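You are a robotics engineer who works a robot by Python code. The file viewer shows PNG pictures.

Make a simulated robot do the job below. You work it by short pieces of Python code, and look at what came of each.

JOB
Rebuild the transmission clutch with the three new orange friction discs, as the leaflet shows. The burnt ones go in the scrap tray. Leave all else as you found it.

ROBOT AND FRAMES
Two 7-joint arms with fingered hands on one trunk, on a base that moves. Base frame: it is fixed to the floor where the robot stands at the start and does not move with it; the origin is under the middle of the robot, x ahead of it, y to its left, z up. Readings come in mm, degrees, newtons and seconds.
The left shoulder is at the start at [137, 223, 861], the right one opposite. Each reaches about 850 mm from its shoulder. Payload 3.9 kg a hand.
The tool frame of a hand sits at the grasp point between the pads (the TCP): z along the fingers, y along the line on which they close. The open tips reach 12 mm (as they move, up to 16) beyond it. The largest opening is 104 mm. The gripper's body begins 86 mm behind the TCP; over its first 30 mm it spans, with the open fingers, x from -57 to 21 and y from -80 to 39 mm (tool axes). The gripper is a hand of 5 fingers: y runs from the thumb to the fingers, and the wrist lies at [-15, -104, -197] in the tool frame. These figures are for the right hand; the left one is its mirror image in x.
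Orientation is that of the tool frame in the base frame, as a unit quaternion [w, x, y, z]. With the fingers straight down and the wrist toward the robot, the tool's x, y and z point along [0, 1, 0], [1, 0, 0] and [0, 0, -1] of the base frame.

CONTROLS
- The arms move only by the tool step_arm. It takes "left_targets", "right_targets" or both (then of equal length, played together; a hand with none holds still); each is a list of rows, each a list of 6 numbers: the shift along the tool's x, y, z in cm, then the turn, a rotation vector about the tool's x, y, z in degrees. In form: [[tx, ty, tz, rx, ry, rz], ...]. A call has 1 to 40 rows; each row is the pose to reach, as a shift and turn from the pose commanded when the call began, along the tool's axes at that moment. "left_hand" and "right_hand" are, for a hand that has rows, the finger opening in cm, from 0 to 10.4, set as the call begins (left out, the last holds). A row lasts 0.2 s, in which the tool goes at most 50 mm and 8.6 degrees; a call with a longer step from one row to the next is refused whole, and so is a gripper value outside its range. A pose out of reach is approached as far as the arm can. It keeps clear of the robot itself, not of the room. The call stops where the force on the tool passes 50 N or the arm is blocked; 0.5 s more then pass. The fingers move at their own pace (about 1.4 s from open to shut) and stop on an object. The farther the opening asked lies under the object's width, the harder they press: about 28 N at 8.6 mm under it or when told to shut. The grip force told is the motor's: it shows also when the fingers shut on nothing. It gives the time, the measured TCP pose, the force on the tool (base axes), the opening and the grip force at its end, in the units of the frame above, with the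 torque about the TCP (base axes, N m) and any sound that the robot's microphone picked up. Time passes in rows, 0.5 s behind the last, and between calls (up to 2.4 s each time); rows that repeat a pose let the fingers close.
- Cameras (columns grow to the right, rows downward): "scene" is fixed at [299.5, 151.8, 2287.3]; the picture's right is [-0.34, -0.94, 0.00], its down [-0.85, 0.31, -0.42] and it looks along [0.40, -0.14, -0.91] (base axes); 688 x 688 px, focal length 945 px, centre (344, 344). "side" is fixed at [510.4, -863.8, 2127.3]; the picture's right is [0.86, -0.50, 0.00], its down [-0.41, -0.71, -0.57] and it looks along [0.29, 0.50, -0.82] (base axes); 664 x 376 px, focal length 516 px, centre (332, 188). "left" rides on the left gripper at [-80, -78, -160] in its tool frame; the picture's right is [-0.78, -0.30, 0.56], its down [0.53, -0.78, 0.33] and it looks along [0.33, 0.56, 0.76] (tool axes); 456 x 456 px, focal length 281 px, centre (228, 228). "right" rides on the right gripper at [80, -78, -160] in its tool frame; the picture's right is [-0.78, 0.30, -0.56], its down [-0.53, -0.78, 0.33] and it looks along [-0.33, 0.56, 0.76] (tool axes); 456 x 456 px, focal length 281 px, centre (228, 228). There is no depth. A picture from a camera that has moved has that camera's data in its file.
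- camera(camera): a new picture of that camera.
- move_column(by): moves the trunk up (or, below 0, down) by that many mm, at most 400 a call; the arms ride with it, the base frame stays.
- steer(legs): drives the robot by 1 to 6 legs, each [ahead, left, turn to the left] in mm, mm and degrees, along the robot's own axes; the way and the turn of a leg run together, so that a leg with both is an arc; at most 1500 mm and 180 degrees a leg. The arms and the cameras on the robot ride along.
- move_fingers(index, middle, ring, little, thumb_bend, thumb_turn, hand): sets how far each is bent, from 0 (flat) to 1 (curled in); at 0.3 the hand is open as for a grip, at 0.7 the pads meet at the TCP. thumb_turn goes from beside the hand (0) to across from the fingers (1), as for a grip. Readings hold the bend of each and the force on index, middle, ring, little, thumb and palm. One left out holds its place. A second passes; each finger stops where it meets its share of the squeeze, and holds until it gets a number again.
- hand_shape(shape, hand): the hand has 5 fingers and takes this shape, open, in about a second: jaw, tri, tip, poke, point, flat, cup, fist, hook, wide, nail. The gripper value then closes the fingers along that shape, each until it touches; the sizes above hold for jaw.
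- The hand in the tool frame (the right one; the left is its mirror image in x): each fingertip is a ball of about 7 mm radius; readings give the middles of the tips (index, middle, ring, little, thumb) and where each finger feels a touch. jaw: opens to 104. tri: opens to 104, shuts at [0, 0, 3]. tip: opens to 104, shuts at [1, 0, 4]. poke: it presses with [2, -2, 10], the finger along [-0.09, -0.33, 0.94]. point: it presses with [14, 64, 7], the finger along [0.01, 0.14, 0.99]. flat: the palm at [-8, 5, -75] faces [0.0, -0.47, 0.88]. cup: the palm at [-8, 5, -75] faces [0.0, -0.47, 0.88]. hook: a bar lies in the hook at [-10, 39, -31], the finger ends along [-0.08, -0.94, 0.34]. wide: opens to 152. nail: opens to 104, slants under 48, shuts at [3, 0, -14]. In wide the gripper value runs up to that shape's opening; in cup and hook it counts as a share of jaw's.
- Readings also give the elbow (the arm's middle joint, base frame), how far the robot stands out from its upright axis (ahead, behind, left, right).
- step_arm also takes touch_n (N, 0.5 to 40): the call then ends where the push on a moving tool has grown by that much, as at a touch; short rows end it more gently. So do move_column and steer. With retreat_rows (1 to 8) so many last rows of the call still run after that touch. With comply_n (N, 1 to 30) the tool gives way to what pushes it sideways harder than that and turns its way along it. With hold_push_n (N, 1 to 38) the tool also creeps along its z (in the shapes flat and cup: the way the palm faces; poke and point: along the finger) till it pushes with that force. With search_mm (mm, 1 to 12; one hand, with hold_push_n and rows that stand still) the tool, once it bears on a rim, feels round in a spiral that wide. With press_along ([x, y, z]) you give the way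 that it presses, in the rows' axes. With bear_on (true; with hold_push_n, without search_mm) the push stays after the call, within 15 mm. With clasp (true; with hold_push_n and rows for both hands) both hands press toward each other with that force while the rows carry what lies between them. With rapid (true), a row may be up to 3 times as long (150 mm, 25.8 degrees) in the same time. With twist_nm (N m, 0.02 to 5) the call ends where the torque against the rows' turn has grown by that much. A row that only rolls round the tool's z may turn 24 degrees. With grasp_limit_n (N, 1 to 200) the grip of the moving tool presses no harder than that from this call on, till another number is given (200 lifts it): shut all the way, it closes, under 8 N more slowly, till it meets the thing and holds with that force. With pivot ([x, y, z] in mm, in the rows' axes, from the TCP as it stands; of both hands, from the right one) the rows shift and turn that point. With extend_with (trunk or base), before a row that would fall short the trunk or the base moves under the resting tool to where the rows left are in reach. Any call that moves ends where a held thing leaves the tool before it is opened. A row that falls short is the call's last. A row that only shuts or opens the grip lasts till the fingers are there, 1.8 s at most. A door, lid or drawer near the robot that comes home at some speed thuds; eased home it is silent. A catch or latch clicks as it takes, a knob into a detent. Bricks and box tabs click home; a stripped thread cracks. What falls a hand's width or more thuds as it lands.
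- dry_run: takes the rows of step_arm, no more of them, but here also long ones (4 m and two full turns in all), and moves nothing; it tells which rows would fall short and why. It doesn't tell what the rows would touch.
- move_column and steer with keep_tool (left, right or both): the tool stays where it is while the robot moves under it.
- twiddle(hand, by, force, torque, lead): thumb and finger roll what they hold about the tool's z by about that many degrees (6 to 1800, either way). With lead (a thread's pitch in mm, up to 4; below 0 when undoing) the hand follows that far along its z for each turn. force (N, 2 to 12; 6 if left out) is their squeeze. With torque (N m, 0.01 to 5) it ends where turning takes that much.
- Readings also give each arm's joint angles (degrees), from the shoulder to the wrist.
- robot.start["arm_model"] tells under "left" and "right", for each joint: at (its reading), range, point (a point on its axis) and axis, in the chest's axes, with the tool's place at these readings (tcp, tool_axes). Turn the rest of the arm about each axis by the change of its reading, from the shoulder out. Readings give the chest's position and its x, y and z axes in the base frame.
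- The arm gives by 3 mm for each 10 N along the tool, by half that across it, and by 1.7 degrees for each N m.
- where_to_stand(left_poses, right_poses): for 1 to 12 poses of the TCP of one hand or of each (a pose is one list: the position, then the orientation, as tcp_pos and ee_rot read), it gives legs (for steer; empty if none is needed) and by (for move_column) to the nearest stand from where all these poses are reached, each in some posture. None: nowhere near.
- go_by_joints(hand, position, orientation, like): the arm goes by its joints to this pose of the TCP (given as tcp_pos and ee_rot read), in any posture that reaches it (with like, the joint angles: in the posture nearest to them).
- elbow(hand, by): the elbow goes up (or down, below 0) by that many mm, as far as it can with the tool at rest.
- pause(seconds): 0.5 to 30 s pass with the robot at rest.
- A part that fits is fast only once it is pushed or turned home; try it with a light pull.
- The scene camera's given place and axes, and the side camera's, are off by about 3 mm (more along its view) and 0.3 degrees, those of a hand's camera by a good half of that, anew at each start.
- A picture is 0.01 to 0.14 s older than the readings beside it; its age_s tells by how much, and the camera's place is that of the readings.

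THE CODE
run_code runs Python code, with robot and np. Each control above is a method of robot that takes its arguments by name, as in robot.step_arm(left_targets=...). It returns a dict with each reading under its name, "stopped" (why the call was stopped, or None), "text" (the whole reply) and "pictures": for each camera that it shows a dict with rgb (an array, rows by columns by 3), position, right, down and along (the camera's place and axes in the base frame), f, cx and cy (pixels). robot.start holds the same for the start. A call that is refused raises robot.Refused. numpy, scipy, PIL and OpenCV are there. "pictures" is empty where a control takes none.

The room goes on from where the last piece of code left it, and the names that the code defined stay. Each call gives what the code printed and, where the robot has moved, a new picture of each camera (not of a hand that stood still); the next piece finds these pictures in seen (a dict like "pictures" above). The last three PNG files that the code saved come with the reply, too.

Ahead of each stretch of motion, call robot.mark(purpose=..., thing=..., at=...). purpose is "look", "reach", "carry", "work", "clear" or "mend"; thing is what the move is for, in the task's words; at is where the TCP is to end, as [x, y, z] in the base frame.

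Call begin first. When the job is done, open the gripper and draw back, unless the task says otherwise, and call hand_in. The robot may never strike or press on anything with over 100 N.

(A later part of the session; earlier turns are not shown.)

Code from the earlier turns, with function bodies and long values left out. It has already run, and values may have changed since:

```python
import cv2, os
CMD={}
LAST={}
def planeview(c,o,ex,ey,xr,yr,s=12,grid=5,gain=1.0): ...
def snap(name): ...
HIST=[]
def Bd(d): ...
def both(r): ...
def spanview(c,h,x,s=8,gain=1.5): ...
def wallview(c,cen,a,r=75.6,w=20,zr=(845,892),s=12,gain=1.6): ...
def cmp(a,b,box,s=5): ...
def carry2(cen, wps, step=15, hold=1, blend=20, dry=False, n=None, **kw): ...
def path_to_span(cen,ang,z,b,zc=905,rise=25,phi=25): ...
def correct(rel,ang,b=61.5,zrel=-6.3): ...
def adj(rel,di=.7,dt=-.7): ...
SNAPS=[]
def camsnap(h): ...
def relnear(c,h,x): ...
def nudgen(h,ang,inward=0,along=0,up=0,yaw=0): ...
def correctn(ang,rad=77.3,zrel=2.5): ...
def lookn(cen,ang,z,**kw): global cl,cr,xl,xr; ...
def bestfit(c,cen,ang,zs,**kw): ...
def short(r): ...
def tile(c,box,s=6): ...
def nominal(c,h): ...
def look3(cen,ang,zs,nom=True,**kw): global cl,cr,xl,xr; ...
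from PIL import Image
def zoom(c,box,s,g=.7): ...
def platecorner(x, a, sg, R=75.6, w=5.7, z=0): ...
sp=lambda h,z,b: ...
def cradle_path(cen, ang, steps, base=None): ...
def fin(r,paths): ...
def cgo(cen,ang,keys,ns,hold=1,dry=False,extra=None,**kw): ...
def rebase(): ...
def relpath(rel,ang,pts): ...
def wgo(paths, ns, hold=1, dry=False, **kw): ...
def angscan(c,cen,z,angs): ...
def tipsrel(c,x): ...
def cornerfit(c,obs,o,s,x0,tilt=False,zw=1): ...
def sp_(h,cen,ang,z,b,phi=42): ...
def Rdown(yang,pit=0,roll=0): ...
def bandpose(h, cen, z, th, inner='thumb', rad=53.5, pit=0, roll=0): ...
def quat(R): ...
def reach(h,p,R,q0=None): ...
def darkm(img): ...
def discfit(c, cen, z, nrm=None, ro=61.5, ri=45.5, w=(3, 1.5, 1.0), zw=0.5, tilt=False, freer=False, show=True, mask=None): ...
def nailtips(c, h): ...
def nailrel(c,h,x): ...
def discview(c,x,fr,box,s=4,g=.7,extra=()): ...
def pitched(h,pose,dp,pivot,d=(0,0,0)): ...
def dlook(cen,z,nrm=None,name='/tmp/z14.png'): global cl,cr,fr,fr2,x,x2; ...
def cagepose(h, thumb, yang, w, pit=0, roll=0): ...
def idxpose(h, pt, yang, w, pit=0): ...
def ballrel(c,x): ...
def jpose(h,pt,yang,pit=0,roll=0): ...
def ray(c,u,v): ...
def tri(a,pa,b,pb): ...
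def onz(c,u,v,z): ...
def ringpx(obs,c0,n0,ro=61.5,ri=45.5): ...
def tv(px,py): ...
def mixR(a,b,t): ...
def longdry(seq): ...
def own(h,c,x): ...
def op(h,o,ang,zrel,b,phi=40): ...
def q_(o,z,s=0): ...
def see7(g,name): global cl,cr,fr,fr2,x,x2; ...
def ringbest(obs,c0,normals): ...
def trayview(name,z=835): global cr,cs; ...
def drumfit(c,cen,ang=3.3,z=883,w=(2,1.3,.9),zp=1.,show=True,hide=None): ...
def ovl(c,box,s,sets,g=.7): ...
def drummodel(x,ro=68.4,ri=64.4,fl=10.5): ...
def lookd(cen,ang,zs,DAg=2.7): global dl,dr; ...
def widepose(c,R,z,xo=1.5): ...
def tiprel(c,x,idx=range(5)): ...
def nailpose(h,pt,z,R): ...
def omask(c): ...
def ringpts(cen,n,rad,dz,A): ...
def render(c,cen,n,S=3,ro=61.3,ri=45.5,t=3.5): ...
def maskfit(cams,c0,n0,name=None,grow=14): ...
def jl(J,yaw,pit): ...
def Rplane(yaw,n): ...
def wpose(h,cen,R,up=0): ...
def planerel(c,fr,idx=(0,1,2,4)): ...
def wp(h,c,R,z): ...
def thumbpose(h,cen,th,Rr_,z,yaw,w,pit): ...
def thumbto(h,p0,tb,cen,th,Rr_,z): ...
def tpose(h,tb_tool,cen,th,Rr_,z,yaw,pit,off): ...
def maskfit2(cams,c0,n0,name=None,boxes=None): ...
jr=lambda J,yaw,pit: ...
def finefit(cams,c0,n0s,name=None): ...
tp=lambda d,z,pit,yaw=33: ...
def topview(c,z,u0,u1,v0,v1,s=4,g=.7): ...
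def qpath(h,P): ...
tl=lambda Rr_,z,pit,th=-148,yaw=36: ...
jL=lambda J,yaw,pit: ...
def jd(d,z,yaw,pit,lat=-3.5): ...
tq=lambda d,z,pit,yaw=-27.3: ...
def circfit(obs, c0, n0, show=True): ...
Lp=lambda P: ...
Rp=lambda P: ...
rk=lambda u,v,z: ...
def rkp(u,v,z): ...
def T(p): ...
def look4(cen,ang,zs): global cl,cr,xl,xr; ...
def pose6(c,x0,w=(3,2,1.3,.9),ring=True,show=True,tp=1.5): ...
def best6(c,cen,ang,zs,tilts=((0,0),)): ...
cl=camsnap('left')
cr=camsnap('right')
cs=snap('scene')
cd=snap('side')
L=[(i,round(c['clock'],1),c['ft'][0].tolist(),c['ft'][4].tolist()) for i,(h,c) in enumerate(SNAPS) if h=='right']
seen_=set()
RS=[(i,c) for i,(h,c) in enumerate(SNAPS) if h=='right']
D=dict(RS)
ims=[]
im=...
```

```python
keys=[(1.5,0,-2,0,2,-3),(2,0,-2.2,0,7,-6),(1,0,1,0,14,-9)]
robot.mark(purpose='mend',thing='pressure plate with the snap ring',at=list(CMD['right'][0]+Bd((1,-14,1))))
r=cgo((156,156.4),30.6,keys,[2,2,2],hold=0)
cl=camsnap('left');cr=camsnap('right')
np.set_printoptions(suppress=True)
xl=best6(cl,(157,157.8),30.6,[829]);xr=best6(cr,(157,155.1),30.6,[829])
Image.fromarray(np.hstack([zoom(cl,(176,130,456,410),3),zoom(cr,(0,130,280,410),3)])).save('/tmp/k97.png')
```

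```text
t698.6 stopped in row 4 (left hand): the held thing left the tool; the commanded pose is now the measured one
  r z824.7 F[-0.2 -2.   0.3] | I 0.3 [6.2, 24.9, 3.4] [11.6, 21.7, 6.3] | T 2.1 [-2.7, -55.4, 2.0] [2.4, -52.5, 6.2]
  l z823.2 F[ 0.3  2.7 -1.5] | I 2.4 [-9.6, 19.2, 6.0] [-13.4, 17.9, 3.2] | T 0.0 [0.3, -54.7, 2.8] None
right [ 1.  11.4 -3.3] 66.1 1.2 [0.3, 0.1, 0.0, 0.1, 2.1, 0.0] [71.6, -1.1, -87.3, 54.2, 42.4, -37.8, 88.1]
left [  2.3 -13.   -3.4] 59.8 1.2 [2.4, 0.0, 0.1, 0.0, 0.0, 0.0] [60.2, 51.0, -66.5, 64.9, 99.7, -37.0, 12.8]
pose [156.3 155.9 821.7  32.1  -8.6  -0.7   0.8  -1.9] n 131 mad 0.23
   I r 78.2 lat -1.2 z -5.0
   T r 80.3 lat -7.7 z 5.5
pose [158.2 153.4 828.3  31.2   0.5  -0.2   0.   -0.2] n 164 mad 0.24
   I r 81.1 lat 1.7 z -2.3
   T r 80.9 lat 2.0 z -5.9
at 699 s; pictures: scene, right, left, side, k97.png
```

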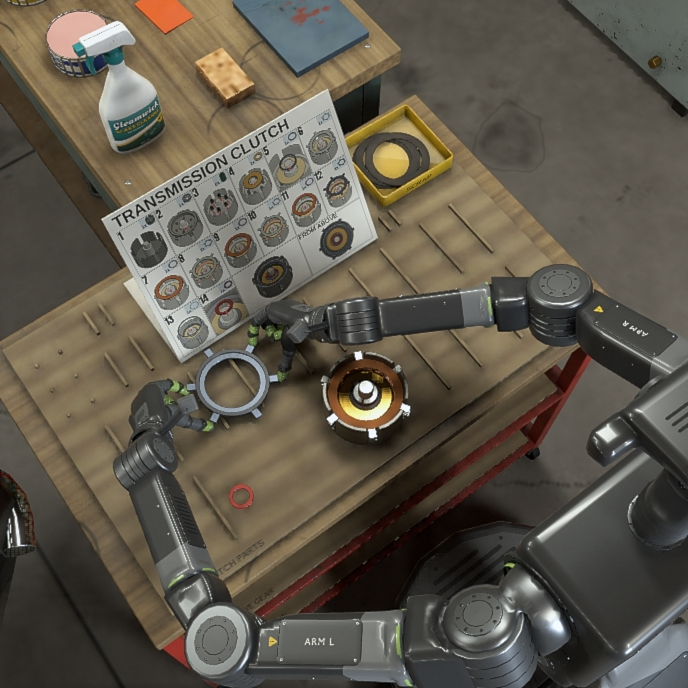

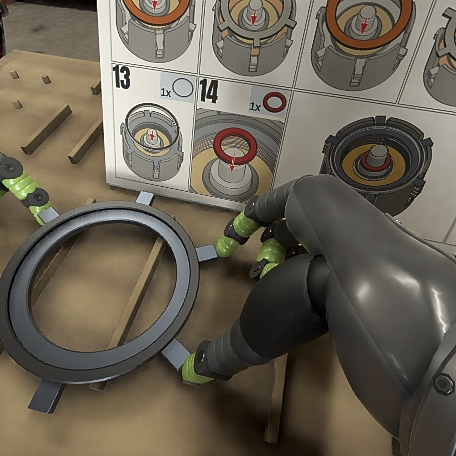

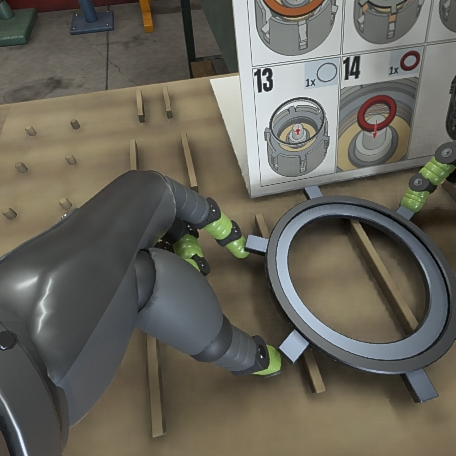

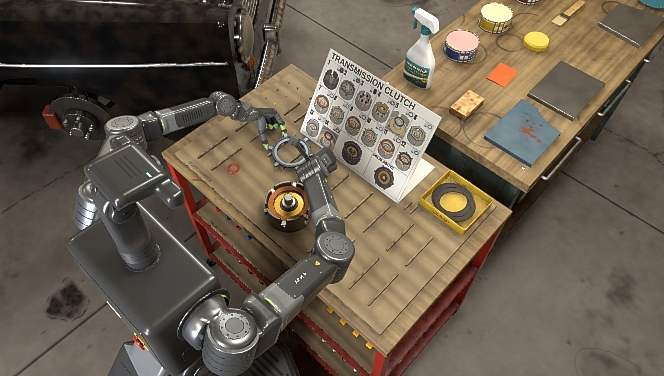

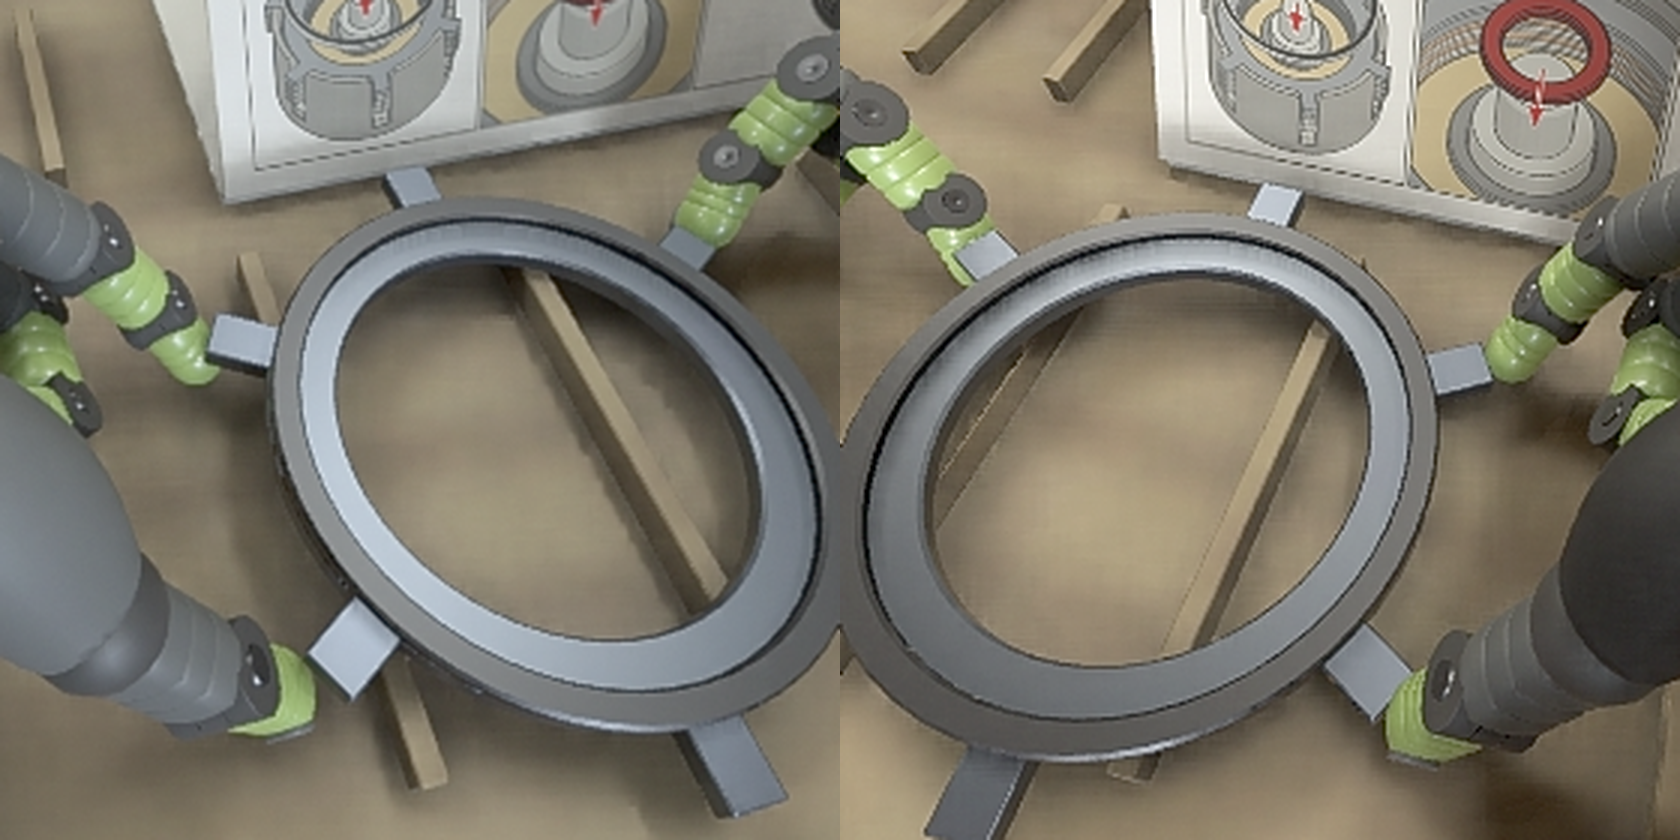

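```python
keys=[(.5,0,0,0,5,-3),(0,0,2.5,0,12,-6)]
r=cgo((157,155),31,keys,[2,2],hold=0)
cl=camsnap('left');cr=camsnap('right')
xl=best6(cl,(158,156),31,[829]);xr=best6(cr,(158,153.5),31,[829])
Image.fromarray(np.hstack([zoom(cl,(176,130,456,410),3),zoom(cr,(0,130,280,410),3)])).save('/tmp/k98.png')
```

```text
t699.3 stopped in row 1 (right hand): the held thing left the tool; the commanded pose is now the measured one
  r z824.2 F[-1.2 -1.4  0.2] | I 0.2 [6.2, 25.9, 2.7] None | T 2.2 [-2.5, -54.7, 2.9] [2.8, -53.3, 4.9]
  l z823.5 F[ 0.2  1.9 -0.4] | I 1.9 [-9.6, 19.2, 6.0] [-13.2, 17.1, 3.2] | T 0.1 [0.3, -54.7, 2.8] None
right [-0.9 11.9 -4. ] 66.4 1.4 [0.2, 0.0, 0.0, 0.0, 2.2, 0.0] [71.5, -1.1, -87.3, 54.2, 42.5, -37.8, 88.0]
left [  0.1 -11.5  -2.8] 59.7 0.5 [1.9, 0.0, 0.0, 0.0, 0.1, 0.0] [60.2, 51.0, -66.4, 64.8, 99.8, -37.2, 12.8]
pose [157.3 154.6 830.3  31.5   0.2  -4.2  -0.6  -1. ] n 176 mad 0.14
   I r 78.6 lat 0.6 z -12.0
   T r 81.7 lat -6.0 z -12.9
pose [158.6 153.6 826.7  31.5  -2.4   1.   -0.1  -0. ] n 156 mad 0.27
   I r 81.6 lat 1.0 z -4.3
   T r 80.7 lat 1.1 z -5.0
at 699 s; pictures: scene, side, k98.png
```

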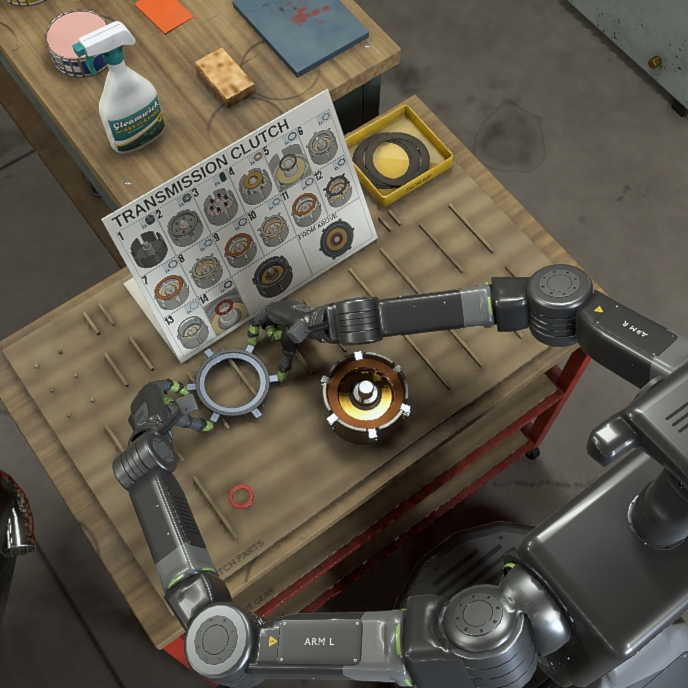

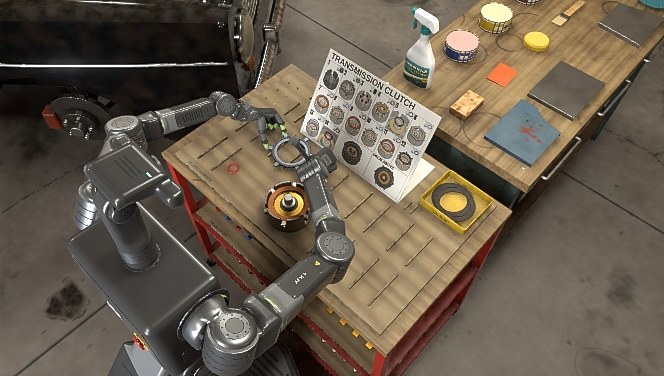

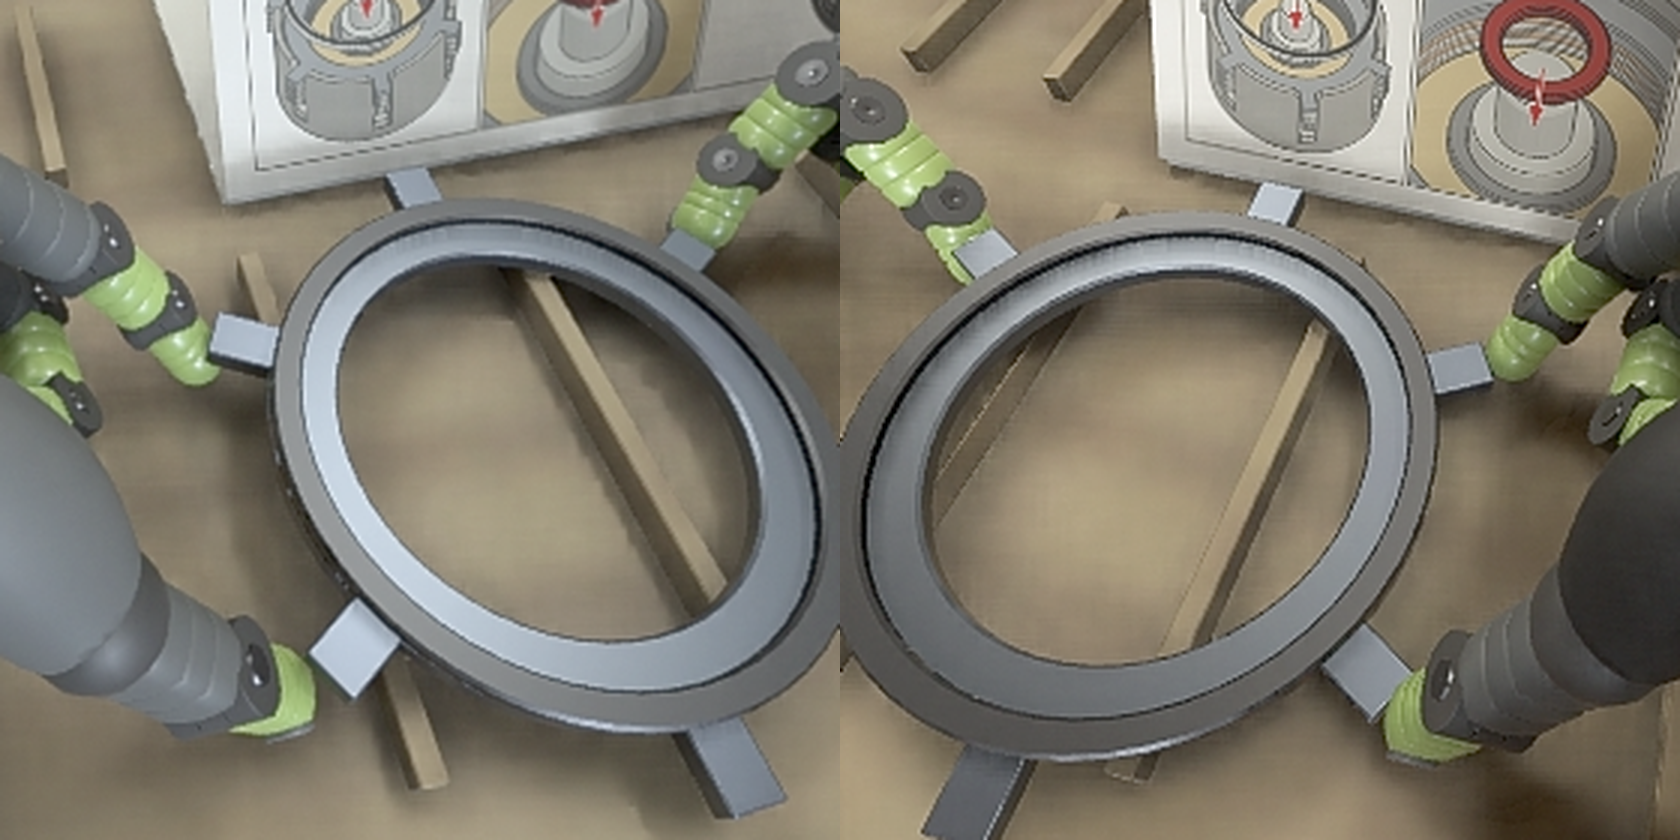

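```python
keys=[(.5,0,0,0,5,-3),(0,0,2.5,0,12,-6)]
r=cgo((157,154.5),31.3,keys,[2,2],hold=0)
cl=camsnap('left');cr=camsnap('right')
xl=best6(cl,(158,155.5),31.3,[829]);xr=best6(cr,(158,153.5),31.3,[829])
Image.fromarray(np.hstack([zoom(cl,(176,130,456,410),3),zoom(cr,(0,130,280,410),3)])).save('/tmp/k99.png')
```

```text
t700.5 
  r z826.4 F[-0.4  0.1  0.1] | I 0.0 [5.7, 24.6, 4.2] None | T 0.0 [0.4, -53.9, 2.9] None
  l z827.6 F[-0.3  0.2 -0.2] | I 0.0 [-8.5, 19.4, 6.3] None | T 0.0 [0.3, -54.7, 2.8] None
right [ 0.4 -0.5  0.5] 64.9 0.1 [0.0, 0.0, 0.1, 0.0, 0.0, 0.1] [73.6, -1.1, -88.4, 55.3, 43.2, -43.3, 85.8]
left [-0.9 -0.5  1.1] 59.2 0.0 [0.0, 0.0, 0.0, 0.0, 0.0, 0.0] [63.1, 52.4, -69.7, 67.6, 91.7, -37.6, 18.7]
pose [157.4 157.2 828.6  32.   -0.2   0.1  -0.7  -0.8] n 164 mad 0.09
   I r 89.2 lat 7.6 z -3.1
   T r 92.9 lat -11.5 z -1.9
pose [157.5 155.5 828.5  31.8  -0.1  -0.3   0.2   0.5] n 171 mad 0.12
   I r 91.9 lat -7.5 z -1.2
   T r 90.3 lat 6.9 z -1.8
at 701 s; pictures: scene, right, left, side, k99.png
```

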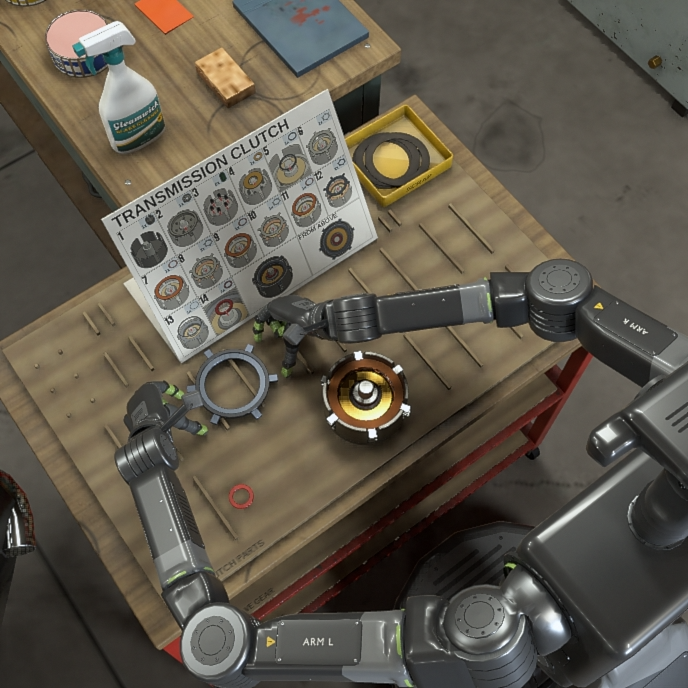

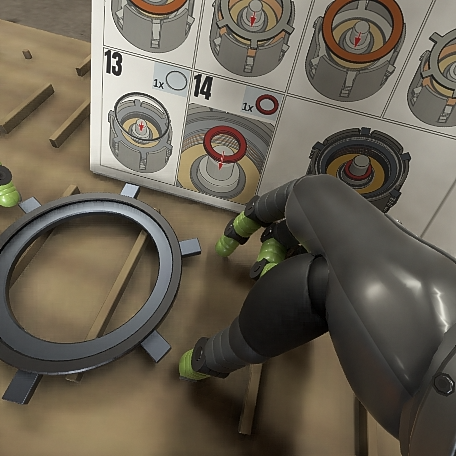

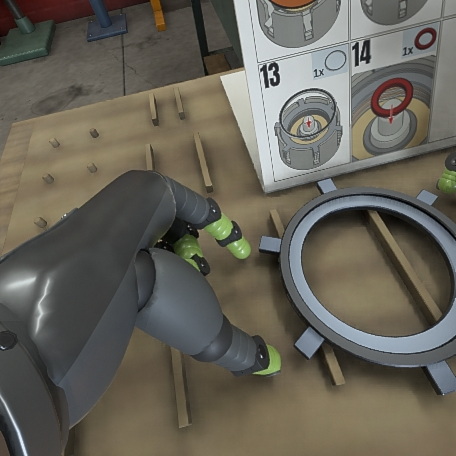

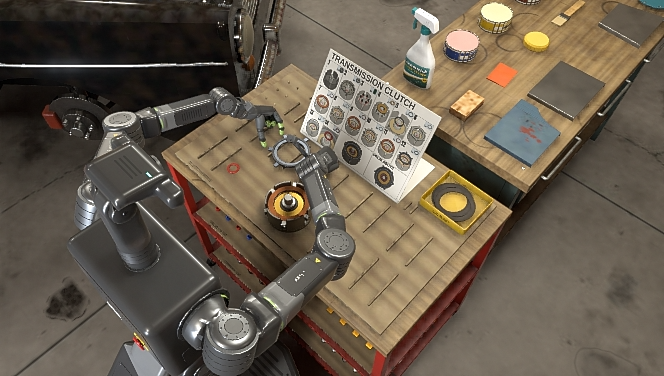

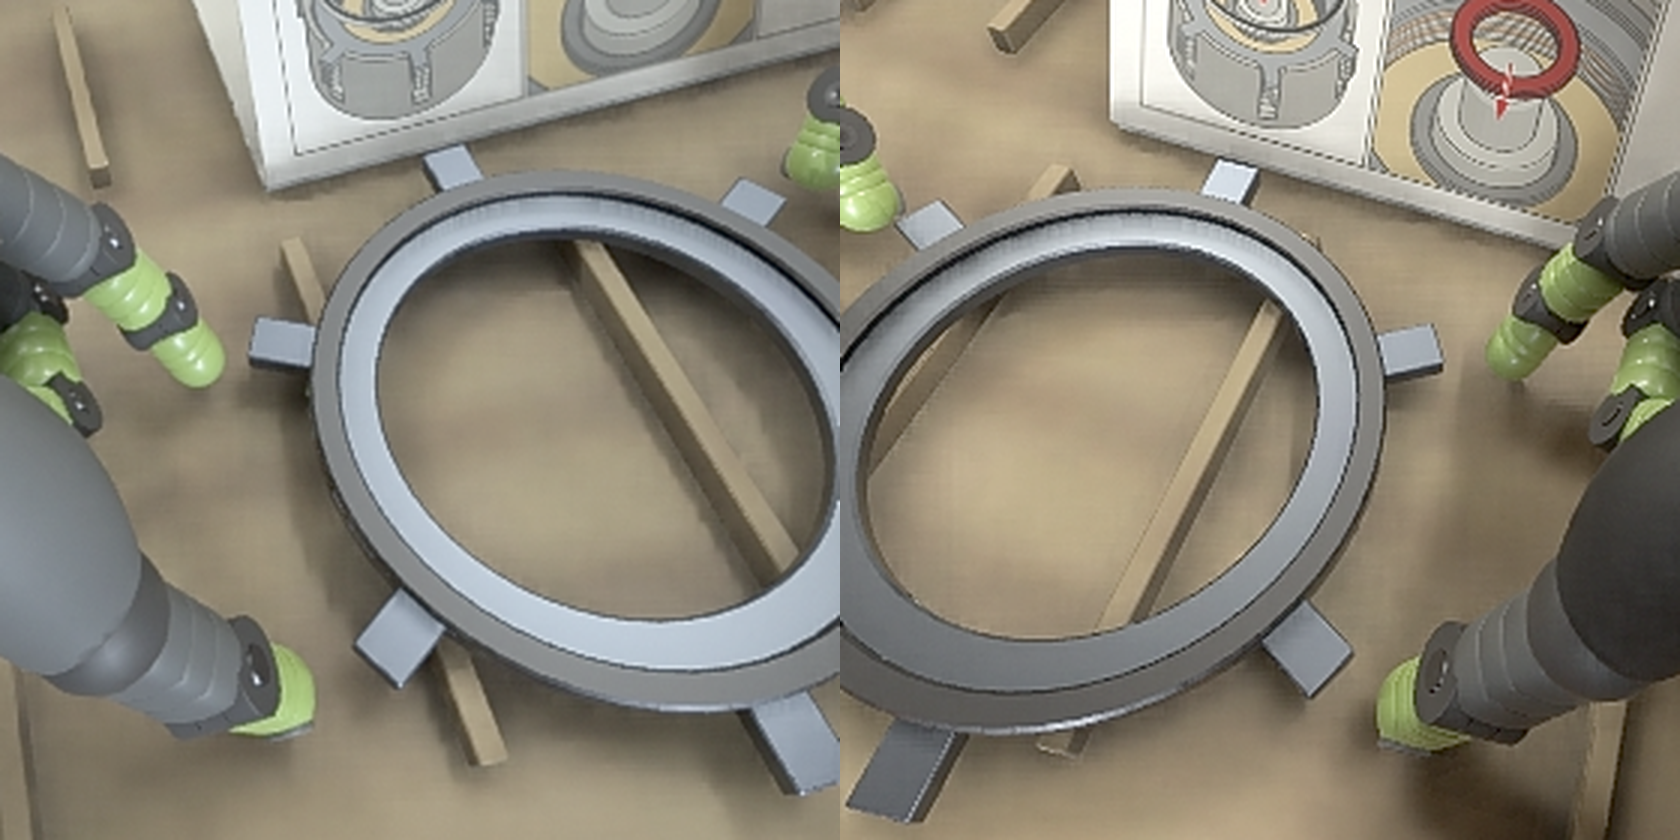

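```python
O={'right':own('right',cr,xr),'left':own('left',cl,xl)};print(O)
TIPS={'right':(np.array([-0.5,38.7,4]),np.array([0.3,-38.7,3.2])),'left':(np.array([0.3,38.7,4]),np.array([-0.5,-38.7,3.2]))}
AP=31.9
W={h:[op(h,O[h],AP,3,79,26)] for h in O}
robot.mark(purpose='reach',thing='pressure plate with the snap ring',at=list(W['right'][-1][0]))
r=wgo(W,[4],hold=0,left_hand=6.3,right_hand=6.3,grasp_limit_n=30)
for h in O: print(r[h+'_shape'],r[h+'_fingertips'],r[h+'_bend'])
cl=camsnap('left');cr=camsnap('right')
xl=best6(cl,(157.4,157.2),AP,[828.6]);xr=best6(cr,(157.5,155.5),AP,[828.6])
```

```text
{'right': array([158.29222182, 156.48846214, 826.95617459,  31.80789943]), 'left': array([157.68422718, 157.52069223, 827.4827908 ,  31.96017987])}
t701.8 
  r z834.0 F[0.2 0.1 0.5] | I 0.1 [0.1, 38.6, 3.6] None | T 0.0 [0.5, -39.9, 3.7] None
  l z834.0 F[-0.2  0.3  0. ] | I 0.0 [-0.2, 38.1, 4.1] None | T 0.0 [0.6, -40.2, 2.6] None
right [0.7 1.  1. ] 63.6 0.1 [0.1, 0.0, 0.0, 0.1, 0.0, 0.1] [74.7, -0.9, -89.1, 57.8, 45.3, -43.9, 80.6]
left [-1.1  0.2  0.3] 61.7 0.1 [0.0, 0.0, 0.1, 0.1, 0.0, 0.0] [62.7, 55.7, -70.6, 75.1, 87.5, -36.3, 20.7]
tip [[0.1, 38.6, 3.6], [-7.9, -3.4, -48.0], [-24.5, -7.5, -54.4], [-36.5, -7.4, -61.4], [0.5, -39.9, 3.7]] [0.45, 0.93, 0.95, 0.96, 0.46, 1.0]
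tip [[-0.2, 38.1, 4.1], [9.3, -3.4, -47.4], [25.3, -7.1, -54.9], [35.5, -7.8, -62.5], [0.6, -40.2, 2.6]] [0.46, 0.93, 0.95, 0.96, 0.46, 1.0]
pose [158.5 156.1 828.7  32.7   0.4  -3.8  -0.1  -0.6] n 157 mad 0.17
   I r 87.1 lat 5.0 z -1.0
   T r 89.6 lat -6.6 z -1.6
pose [157.5 155.6 828.2  32.    0.1  -0.    0.5   0.2] n 186 mad 0.10
   I r 87.1 lat -3.9 z 3.0
   T r 86.2 lat 5.5 z 2.0
at 702 s; pictures: scene, right, left, side
```

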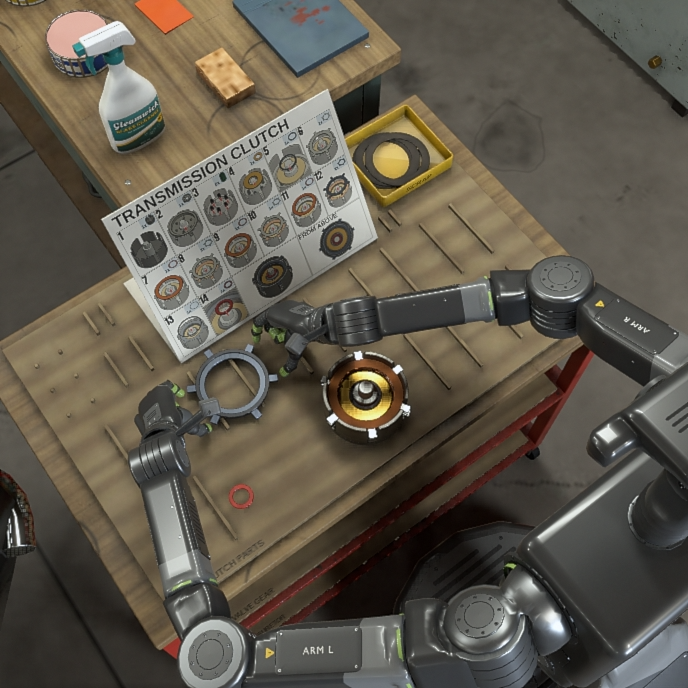

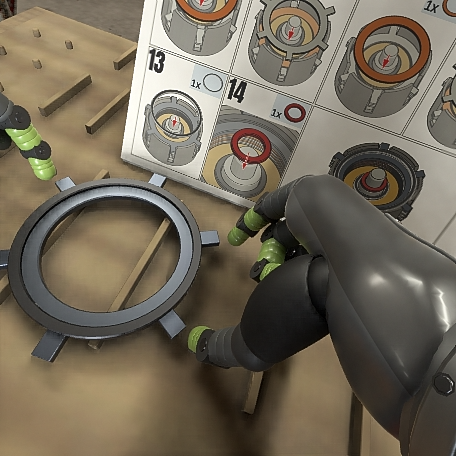

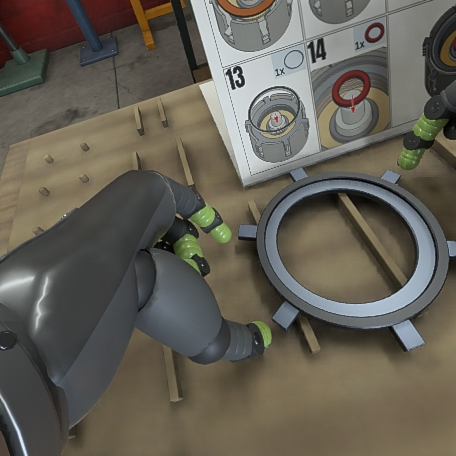

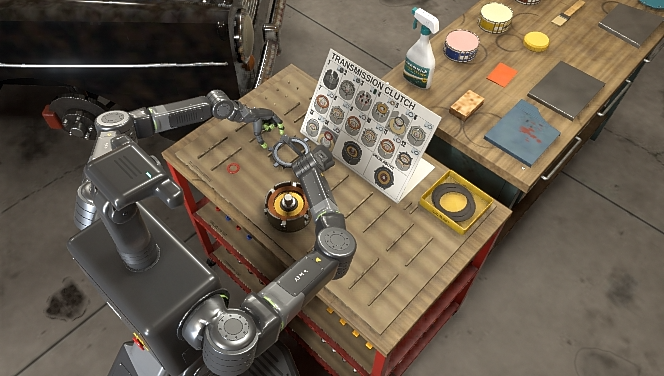

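```python
def flat6(c,cen,ang,z): 
    x=pose6(c,[cen[0],cen[1],z,ang,0,0],w=(2,1.3,.9),show=False,tp=.02)[0];return pose6(c,x,w=(1.3,.9),tp=.02)[0]
xl=flat6(cl,(157.4,157.2),AP,828.6);xr=flat6(cr,(157.5,155.5),AP,828.4)
O2={'right':own('right',cr,xr),'left':own('left',cl,xl)};print(O2,O)
O={h:(O[h]+2*O2[h])/3 for h in O}
TIPS={'right':(np.array([0.1,38.6,3.9]),np.array([0.2,-39.7,3.3])),'left':(np.array([0.,38.3,4.0]),np.array([0.2,-39.9,3.0]))}
W={h:[op(h,O[h],AP,-4,76,25),op(h,O[h],AP,-7,74,25)] for h in O}
r=wgo(W,[2,2],hold=0)
cl=camsnap('left');cr=camsnap('right')
xl=flat6(cl,(157.4,157.2),AP,828.6);xr=flat6(cr,(157.5,155.5),AP,828.4)
Image.fromarray(np.hstack([zoom(cl,(176,130,456,410),3),zoom(cr,(0,130,280,410),3)])).save('/tmp/k100.png')
```

```text
pose [158.5 155.9 828.2  32.4   0.8  -3.2  -0.1  -0.5] n 152 mad 0.16
   I r 87.3 lat 5.6 z 0.5
   T r 89.8 lat -6.3 z -0.7
pose [157.5 155.6 828.2  32.    0.1  -0.    0.5   0.3] n 186 mad 0.13
   I r 87.1 lat -3.9 z 3.0
   T r 86.3 lat 5.5 z 2.1
{'right': array([156.63038111, 155.23820672, 827.59767169,  31.98549499]), 'left': array([157.73018978, 157.38214421, 826.1188518 ,  32.44477159])} {'right': array([158.29222182, 156.48846214, 826.95617459,  31.80789943]), 'left': array([157.68422718, 157.52069223, 827.4827908 ,  31.96017987])}
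t703.1 
  r z825.6 F[0.2 0.2 0. ] | I 0.0 [0.1, 38.6, 3.6] None | T 0.1 [0.5, -39.9, 3.7] None
  l z826.0 F[-0.7  2.9  5. ] | I 0.1 [-0.2, 38.1, 4.1] None | T 4.5 [0.7, -39.7, 3.0] [5.6, -43.2, 10.9]
right [-0.3  0.9  1.2] 64.1 0.1 [0.0, 0.1, 0.0, 0.1, 0.1, 0.0] [73.9, -2.3, -89.5, 56.0, 44.0, -44.1, 81.3]
left [-0.5  1.5  2.4] 61.6 0.0 [0.1, 0.0, 0.0, 0.0, 4.5, 0.0] [62.5, 54.5, -71.3, 74.5, 85.2, -35.8, 22.7]
pose [156.4 157.9 828.3  31.9  -0.   -0.1  -0.1  -1. ] n 174 mad 0.08
   I r 84.6 lat 2.1 z -6.8
   T r 83.8 lat -5.3 z -7.0
pose [157.3 155.  828.7  32.1   0.1  -0.1   0.6   0. ] n 187 mad 0.12
   I r 83.1 lat -3.4 z -6.5
   T r 83.0 lat 1.9 z -7.4
at 703 s; pictures: scene, right, left, side, k100.png
```

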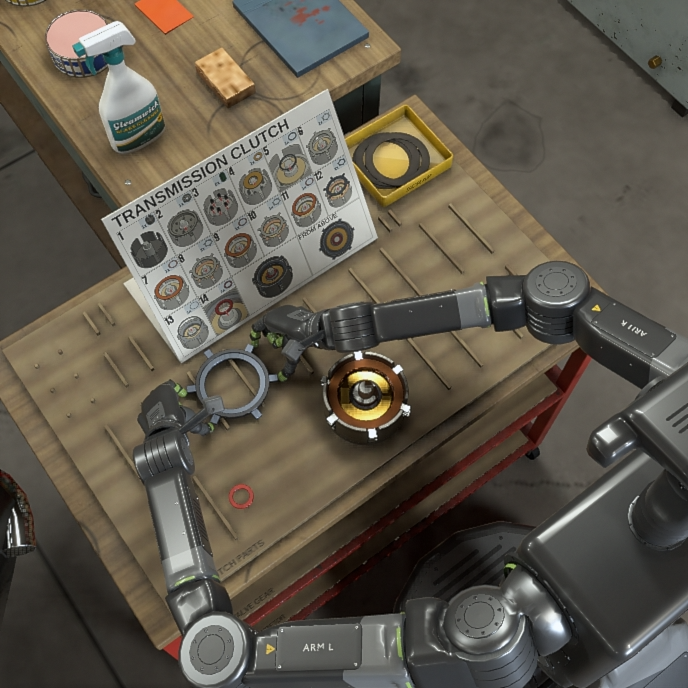

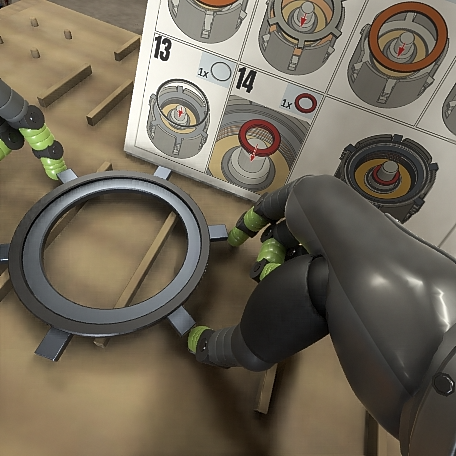

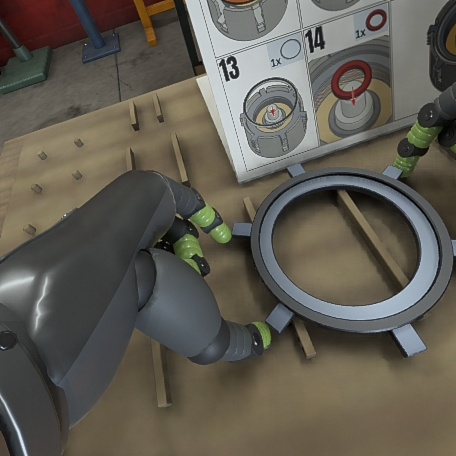

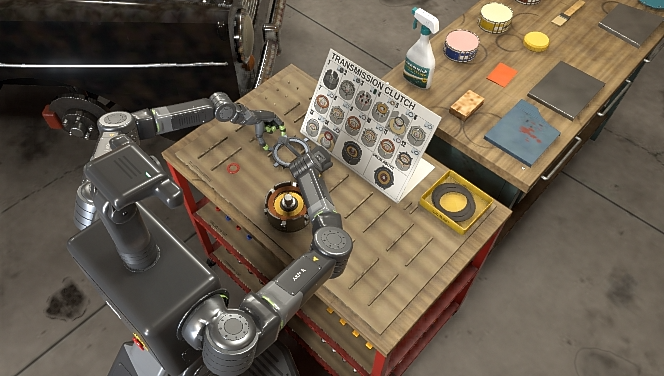

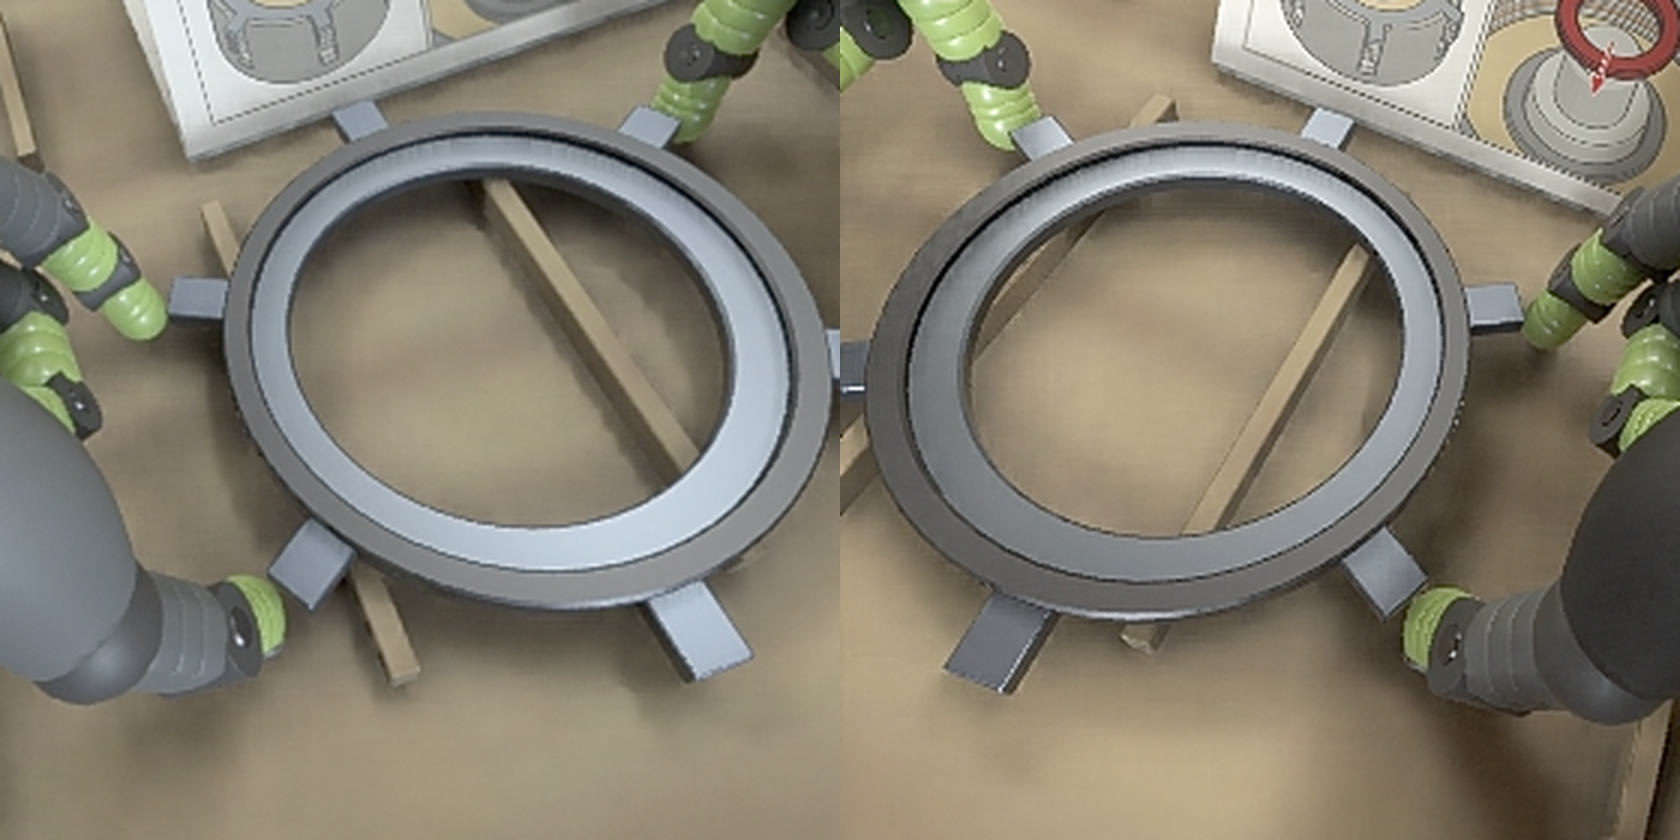

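```python
O['left'][2]=828.1;O['left'][0]-=1.5;O['right'][0]+=.6;O['right'][1]-=.3
T0=dict(TIPS)
TIPS={'right':(T0['right'][0]+[-.5,0,0],T0['right'][1]+[-2,0,0]),'left':(T0['left'][0]+[.5,0,0],T0['left'][1]+[2,0,0])}
W={h:[op(h,O[h],32,z,b,ph) for b,z,ph in((72.3,-7.0,25),(69.3,-7.0,26),(67.8,-6.3,33),(66.5,-5.3,41))] for h in O}
robot.mark(purpose='carry',thing='pressure plate with the snap ring',at=list(W['right'][-1][0]))
r=wgo(W,[1,2,3,3],hold=0)
cl=camsnap('left');cr=camsnap('right')
TL=((0,0),(-3,0),(3,0),(0,3),(0,-3))
xl=best6(cl,(156.5,157.5),32,[829,832,835],TL);xr=best6(cr,(157,155),32,[829,832,835],TL)
Image.fromarray(np.hstack([zoom(cl,(176,130,456,410),3),zoom(cr,(0,130,280,410),3)])).save('/tmp/k101.png')
```

```text
t705.5 
  r z826.8 F[-1.2  0.2 -0.3] | I 0.9 [0.1, 38.6, 3.6] [3.3, 47.3, 5.8] | T 0.0 [0.5, -39.9, 3.7] None
  l z826.4 F[ 0.1 -0.   0.1] | I 0.1 [-0.2, 38.1, 4.1] None | T 0.0 [0.0, -41.0, 2.8] None
right [0.2 0.4 1.6] 64.9 0.1 [0.9, 0.1, 0.0, 0.1, 0.0, 0.0] [68.7, 2.3, -85.2, 58.1, 43.8, -30.7, 85.3]
left [0.6 0.  0.4] 61.9 0.0 [0.1, 0.0, 0.1, 0.1, 0.0, 0.0] [53.8, 52.8, -60.3, 67.9, 108.4, -35.6, 5.0]
pose [159.7 156.1 828.4  33.7  -3.9   0.   -1.    0.6] n 117 mad 0.29
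   I r 77.3 lat -1.4 z -6.5
   T r 78.4 lat -0.2 z -0.4
pose [157.9 154.9 831.9  32.4  -1.7  -0.5  -0.9  -0.1] n 125 mad 0.29
   I r 77.0 lat 1.4 z -7.9
   T r 74.5 lat -1.7 z -5.1
at 705 s; pictures: scene, right, left, side, k101.png
```

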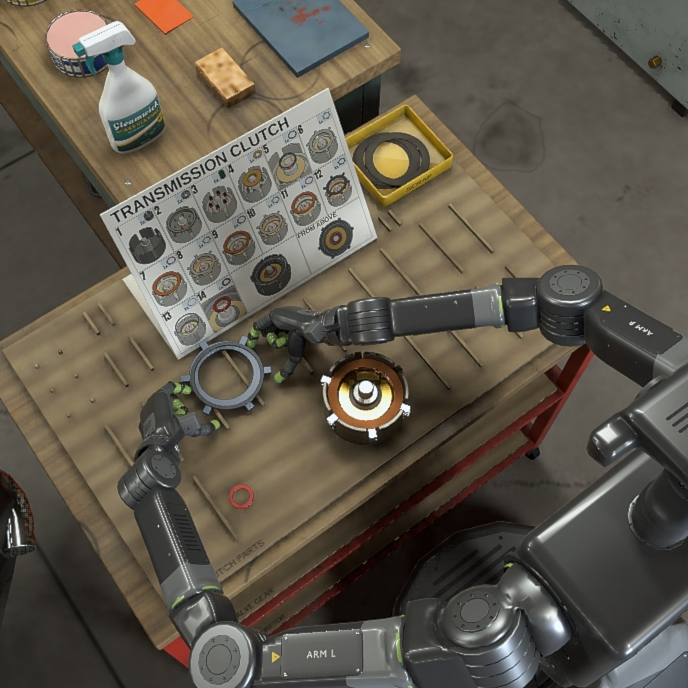

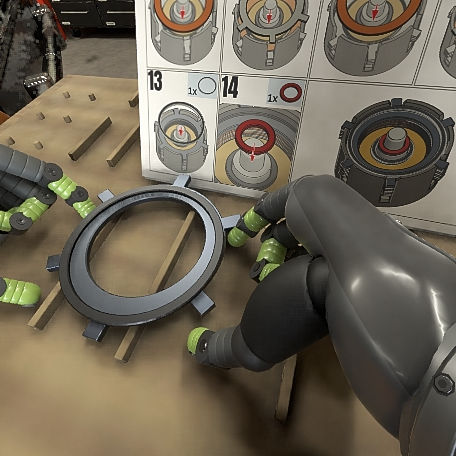

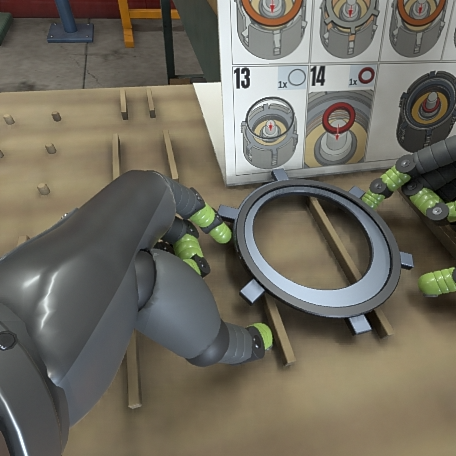

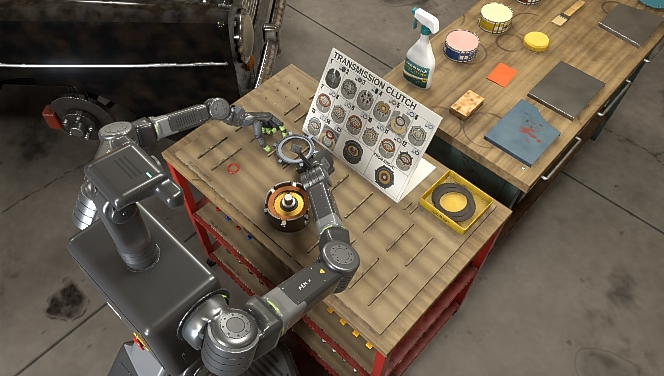

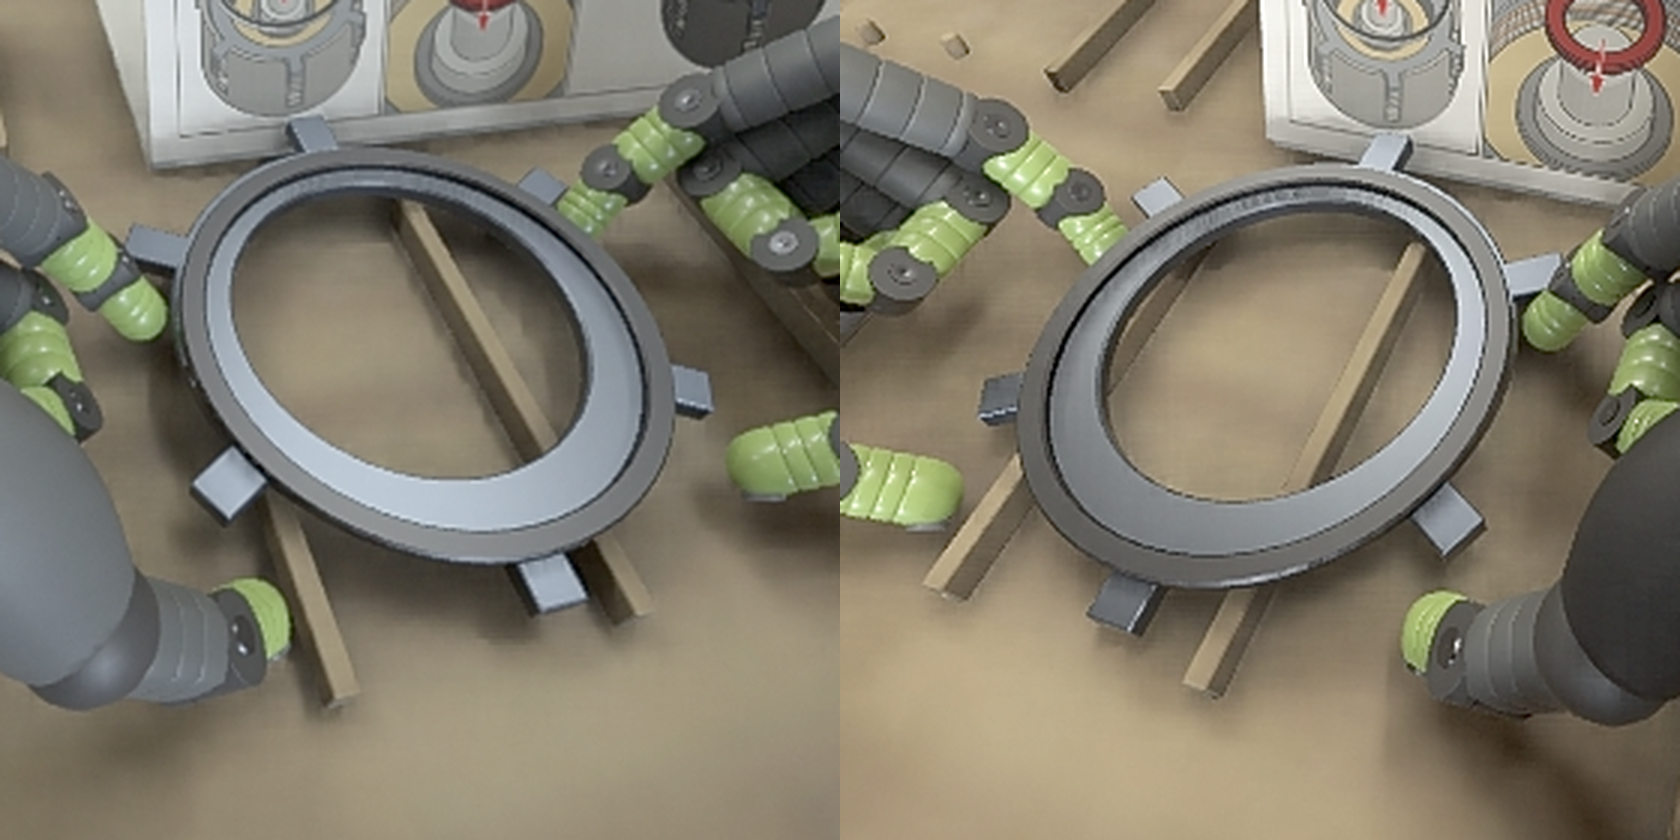

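```python
TL=((0,0),(-4,0),(-8,0))
xl=best6(cl,(178,157.5),32,[829,833,837],TL);xr=best6(cr,(178,155),32,[829,833,837],TL)
cs2=snap('scene')
a,_=topview(cs,829,60,300,20,320,s=3.3);b,_=topview(cs2,829,60,300,20,320,s=3.3)
Image.fromarray(np.hstack([a,b])).save('/tmp/k102.png')
```

```text
pose [178.5 157.7 829.7  30.4   0.   -0.2  -4.    0.8] n 183 mad 0.11
   I r 66.8 lat 18.4 z -5.7
   T r 86.4 lat 21.2 z -5.0
pose [178.3 154.9 828.1  30.   -0.1   0.2  -3.    2. ] n 197 mad 0.12
   I r 66.7 lat -12.7 z -3.9
   T r 84.5 lat -16.0 z -3.2
at 705 s; pictures: k102.png
```

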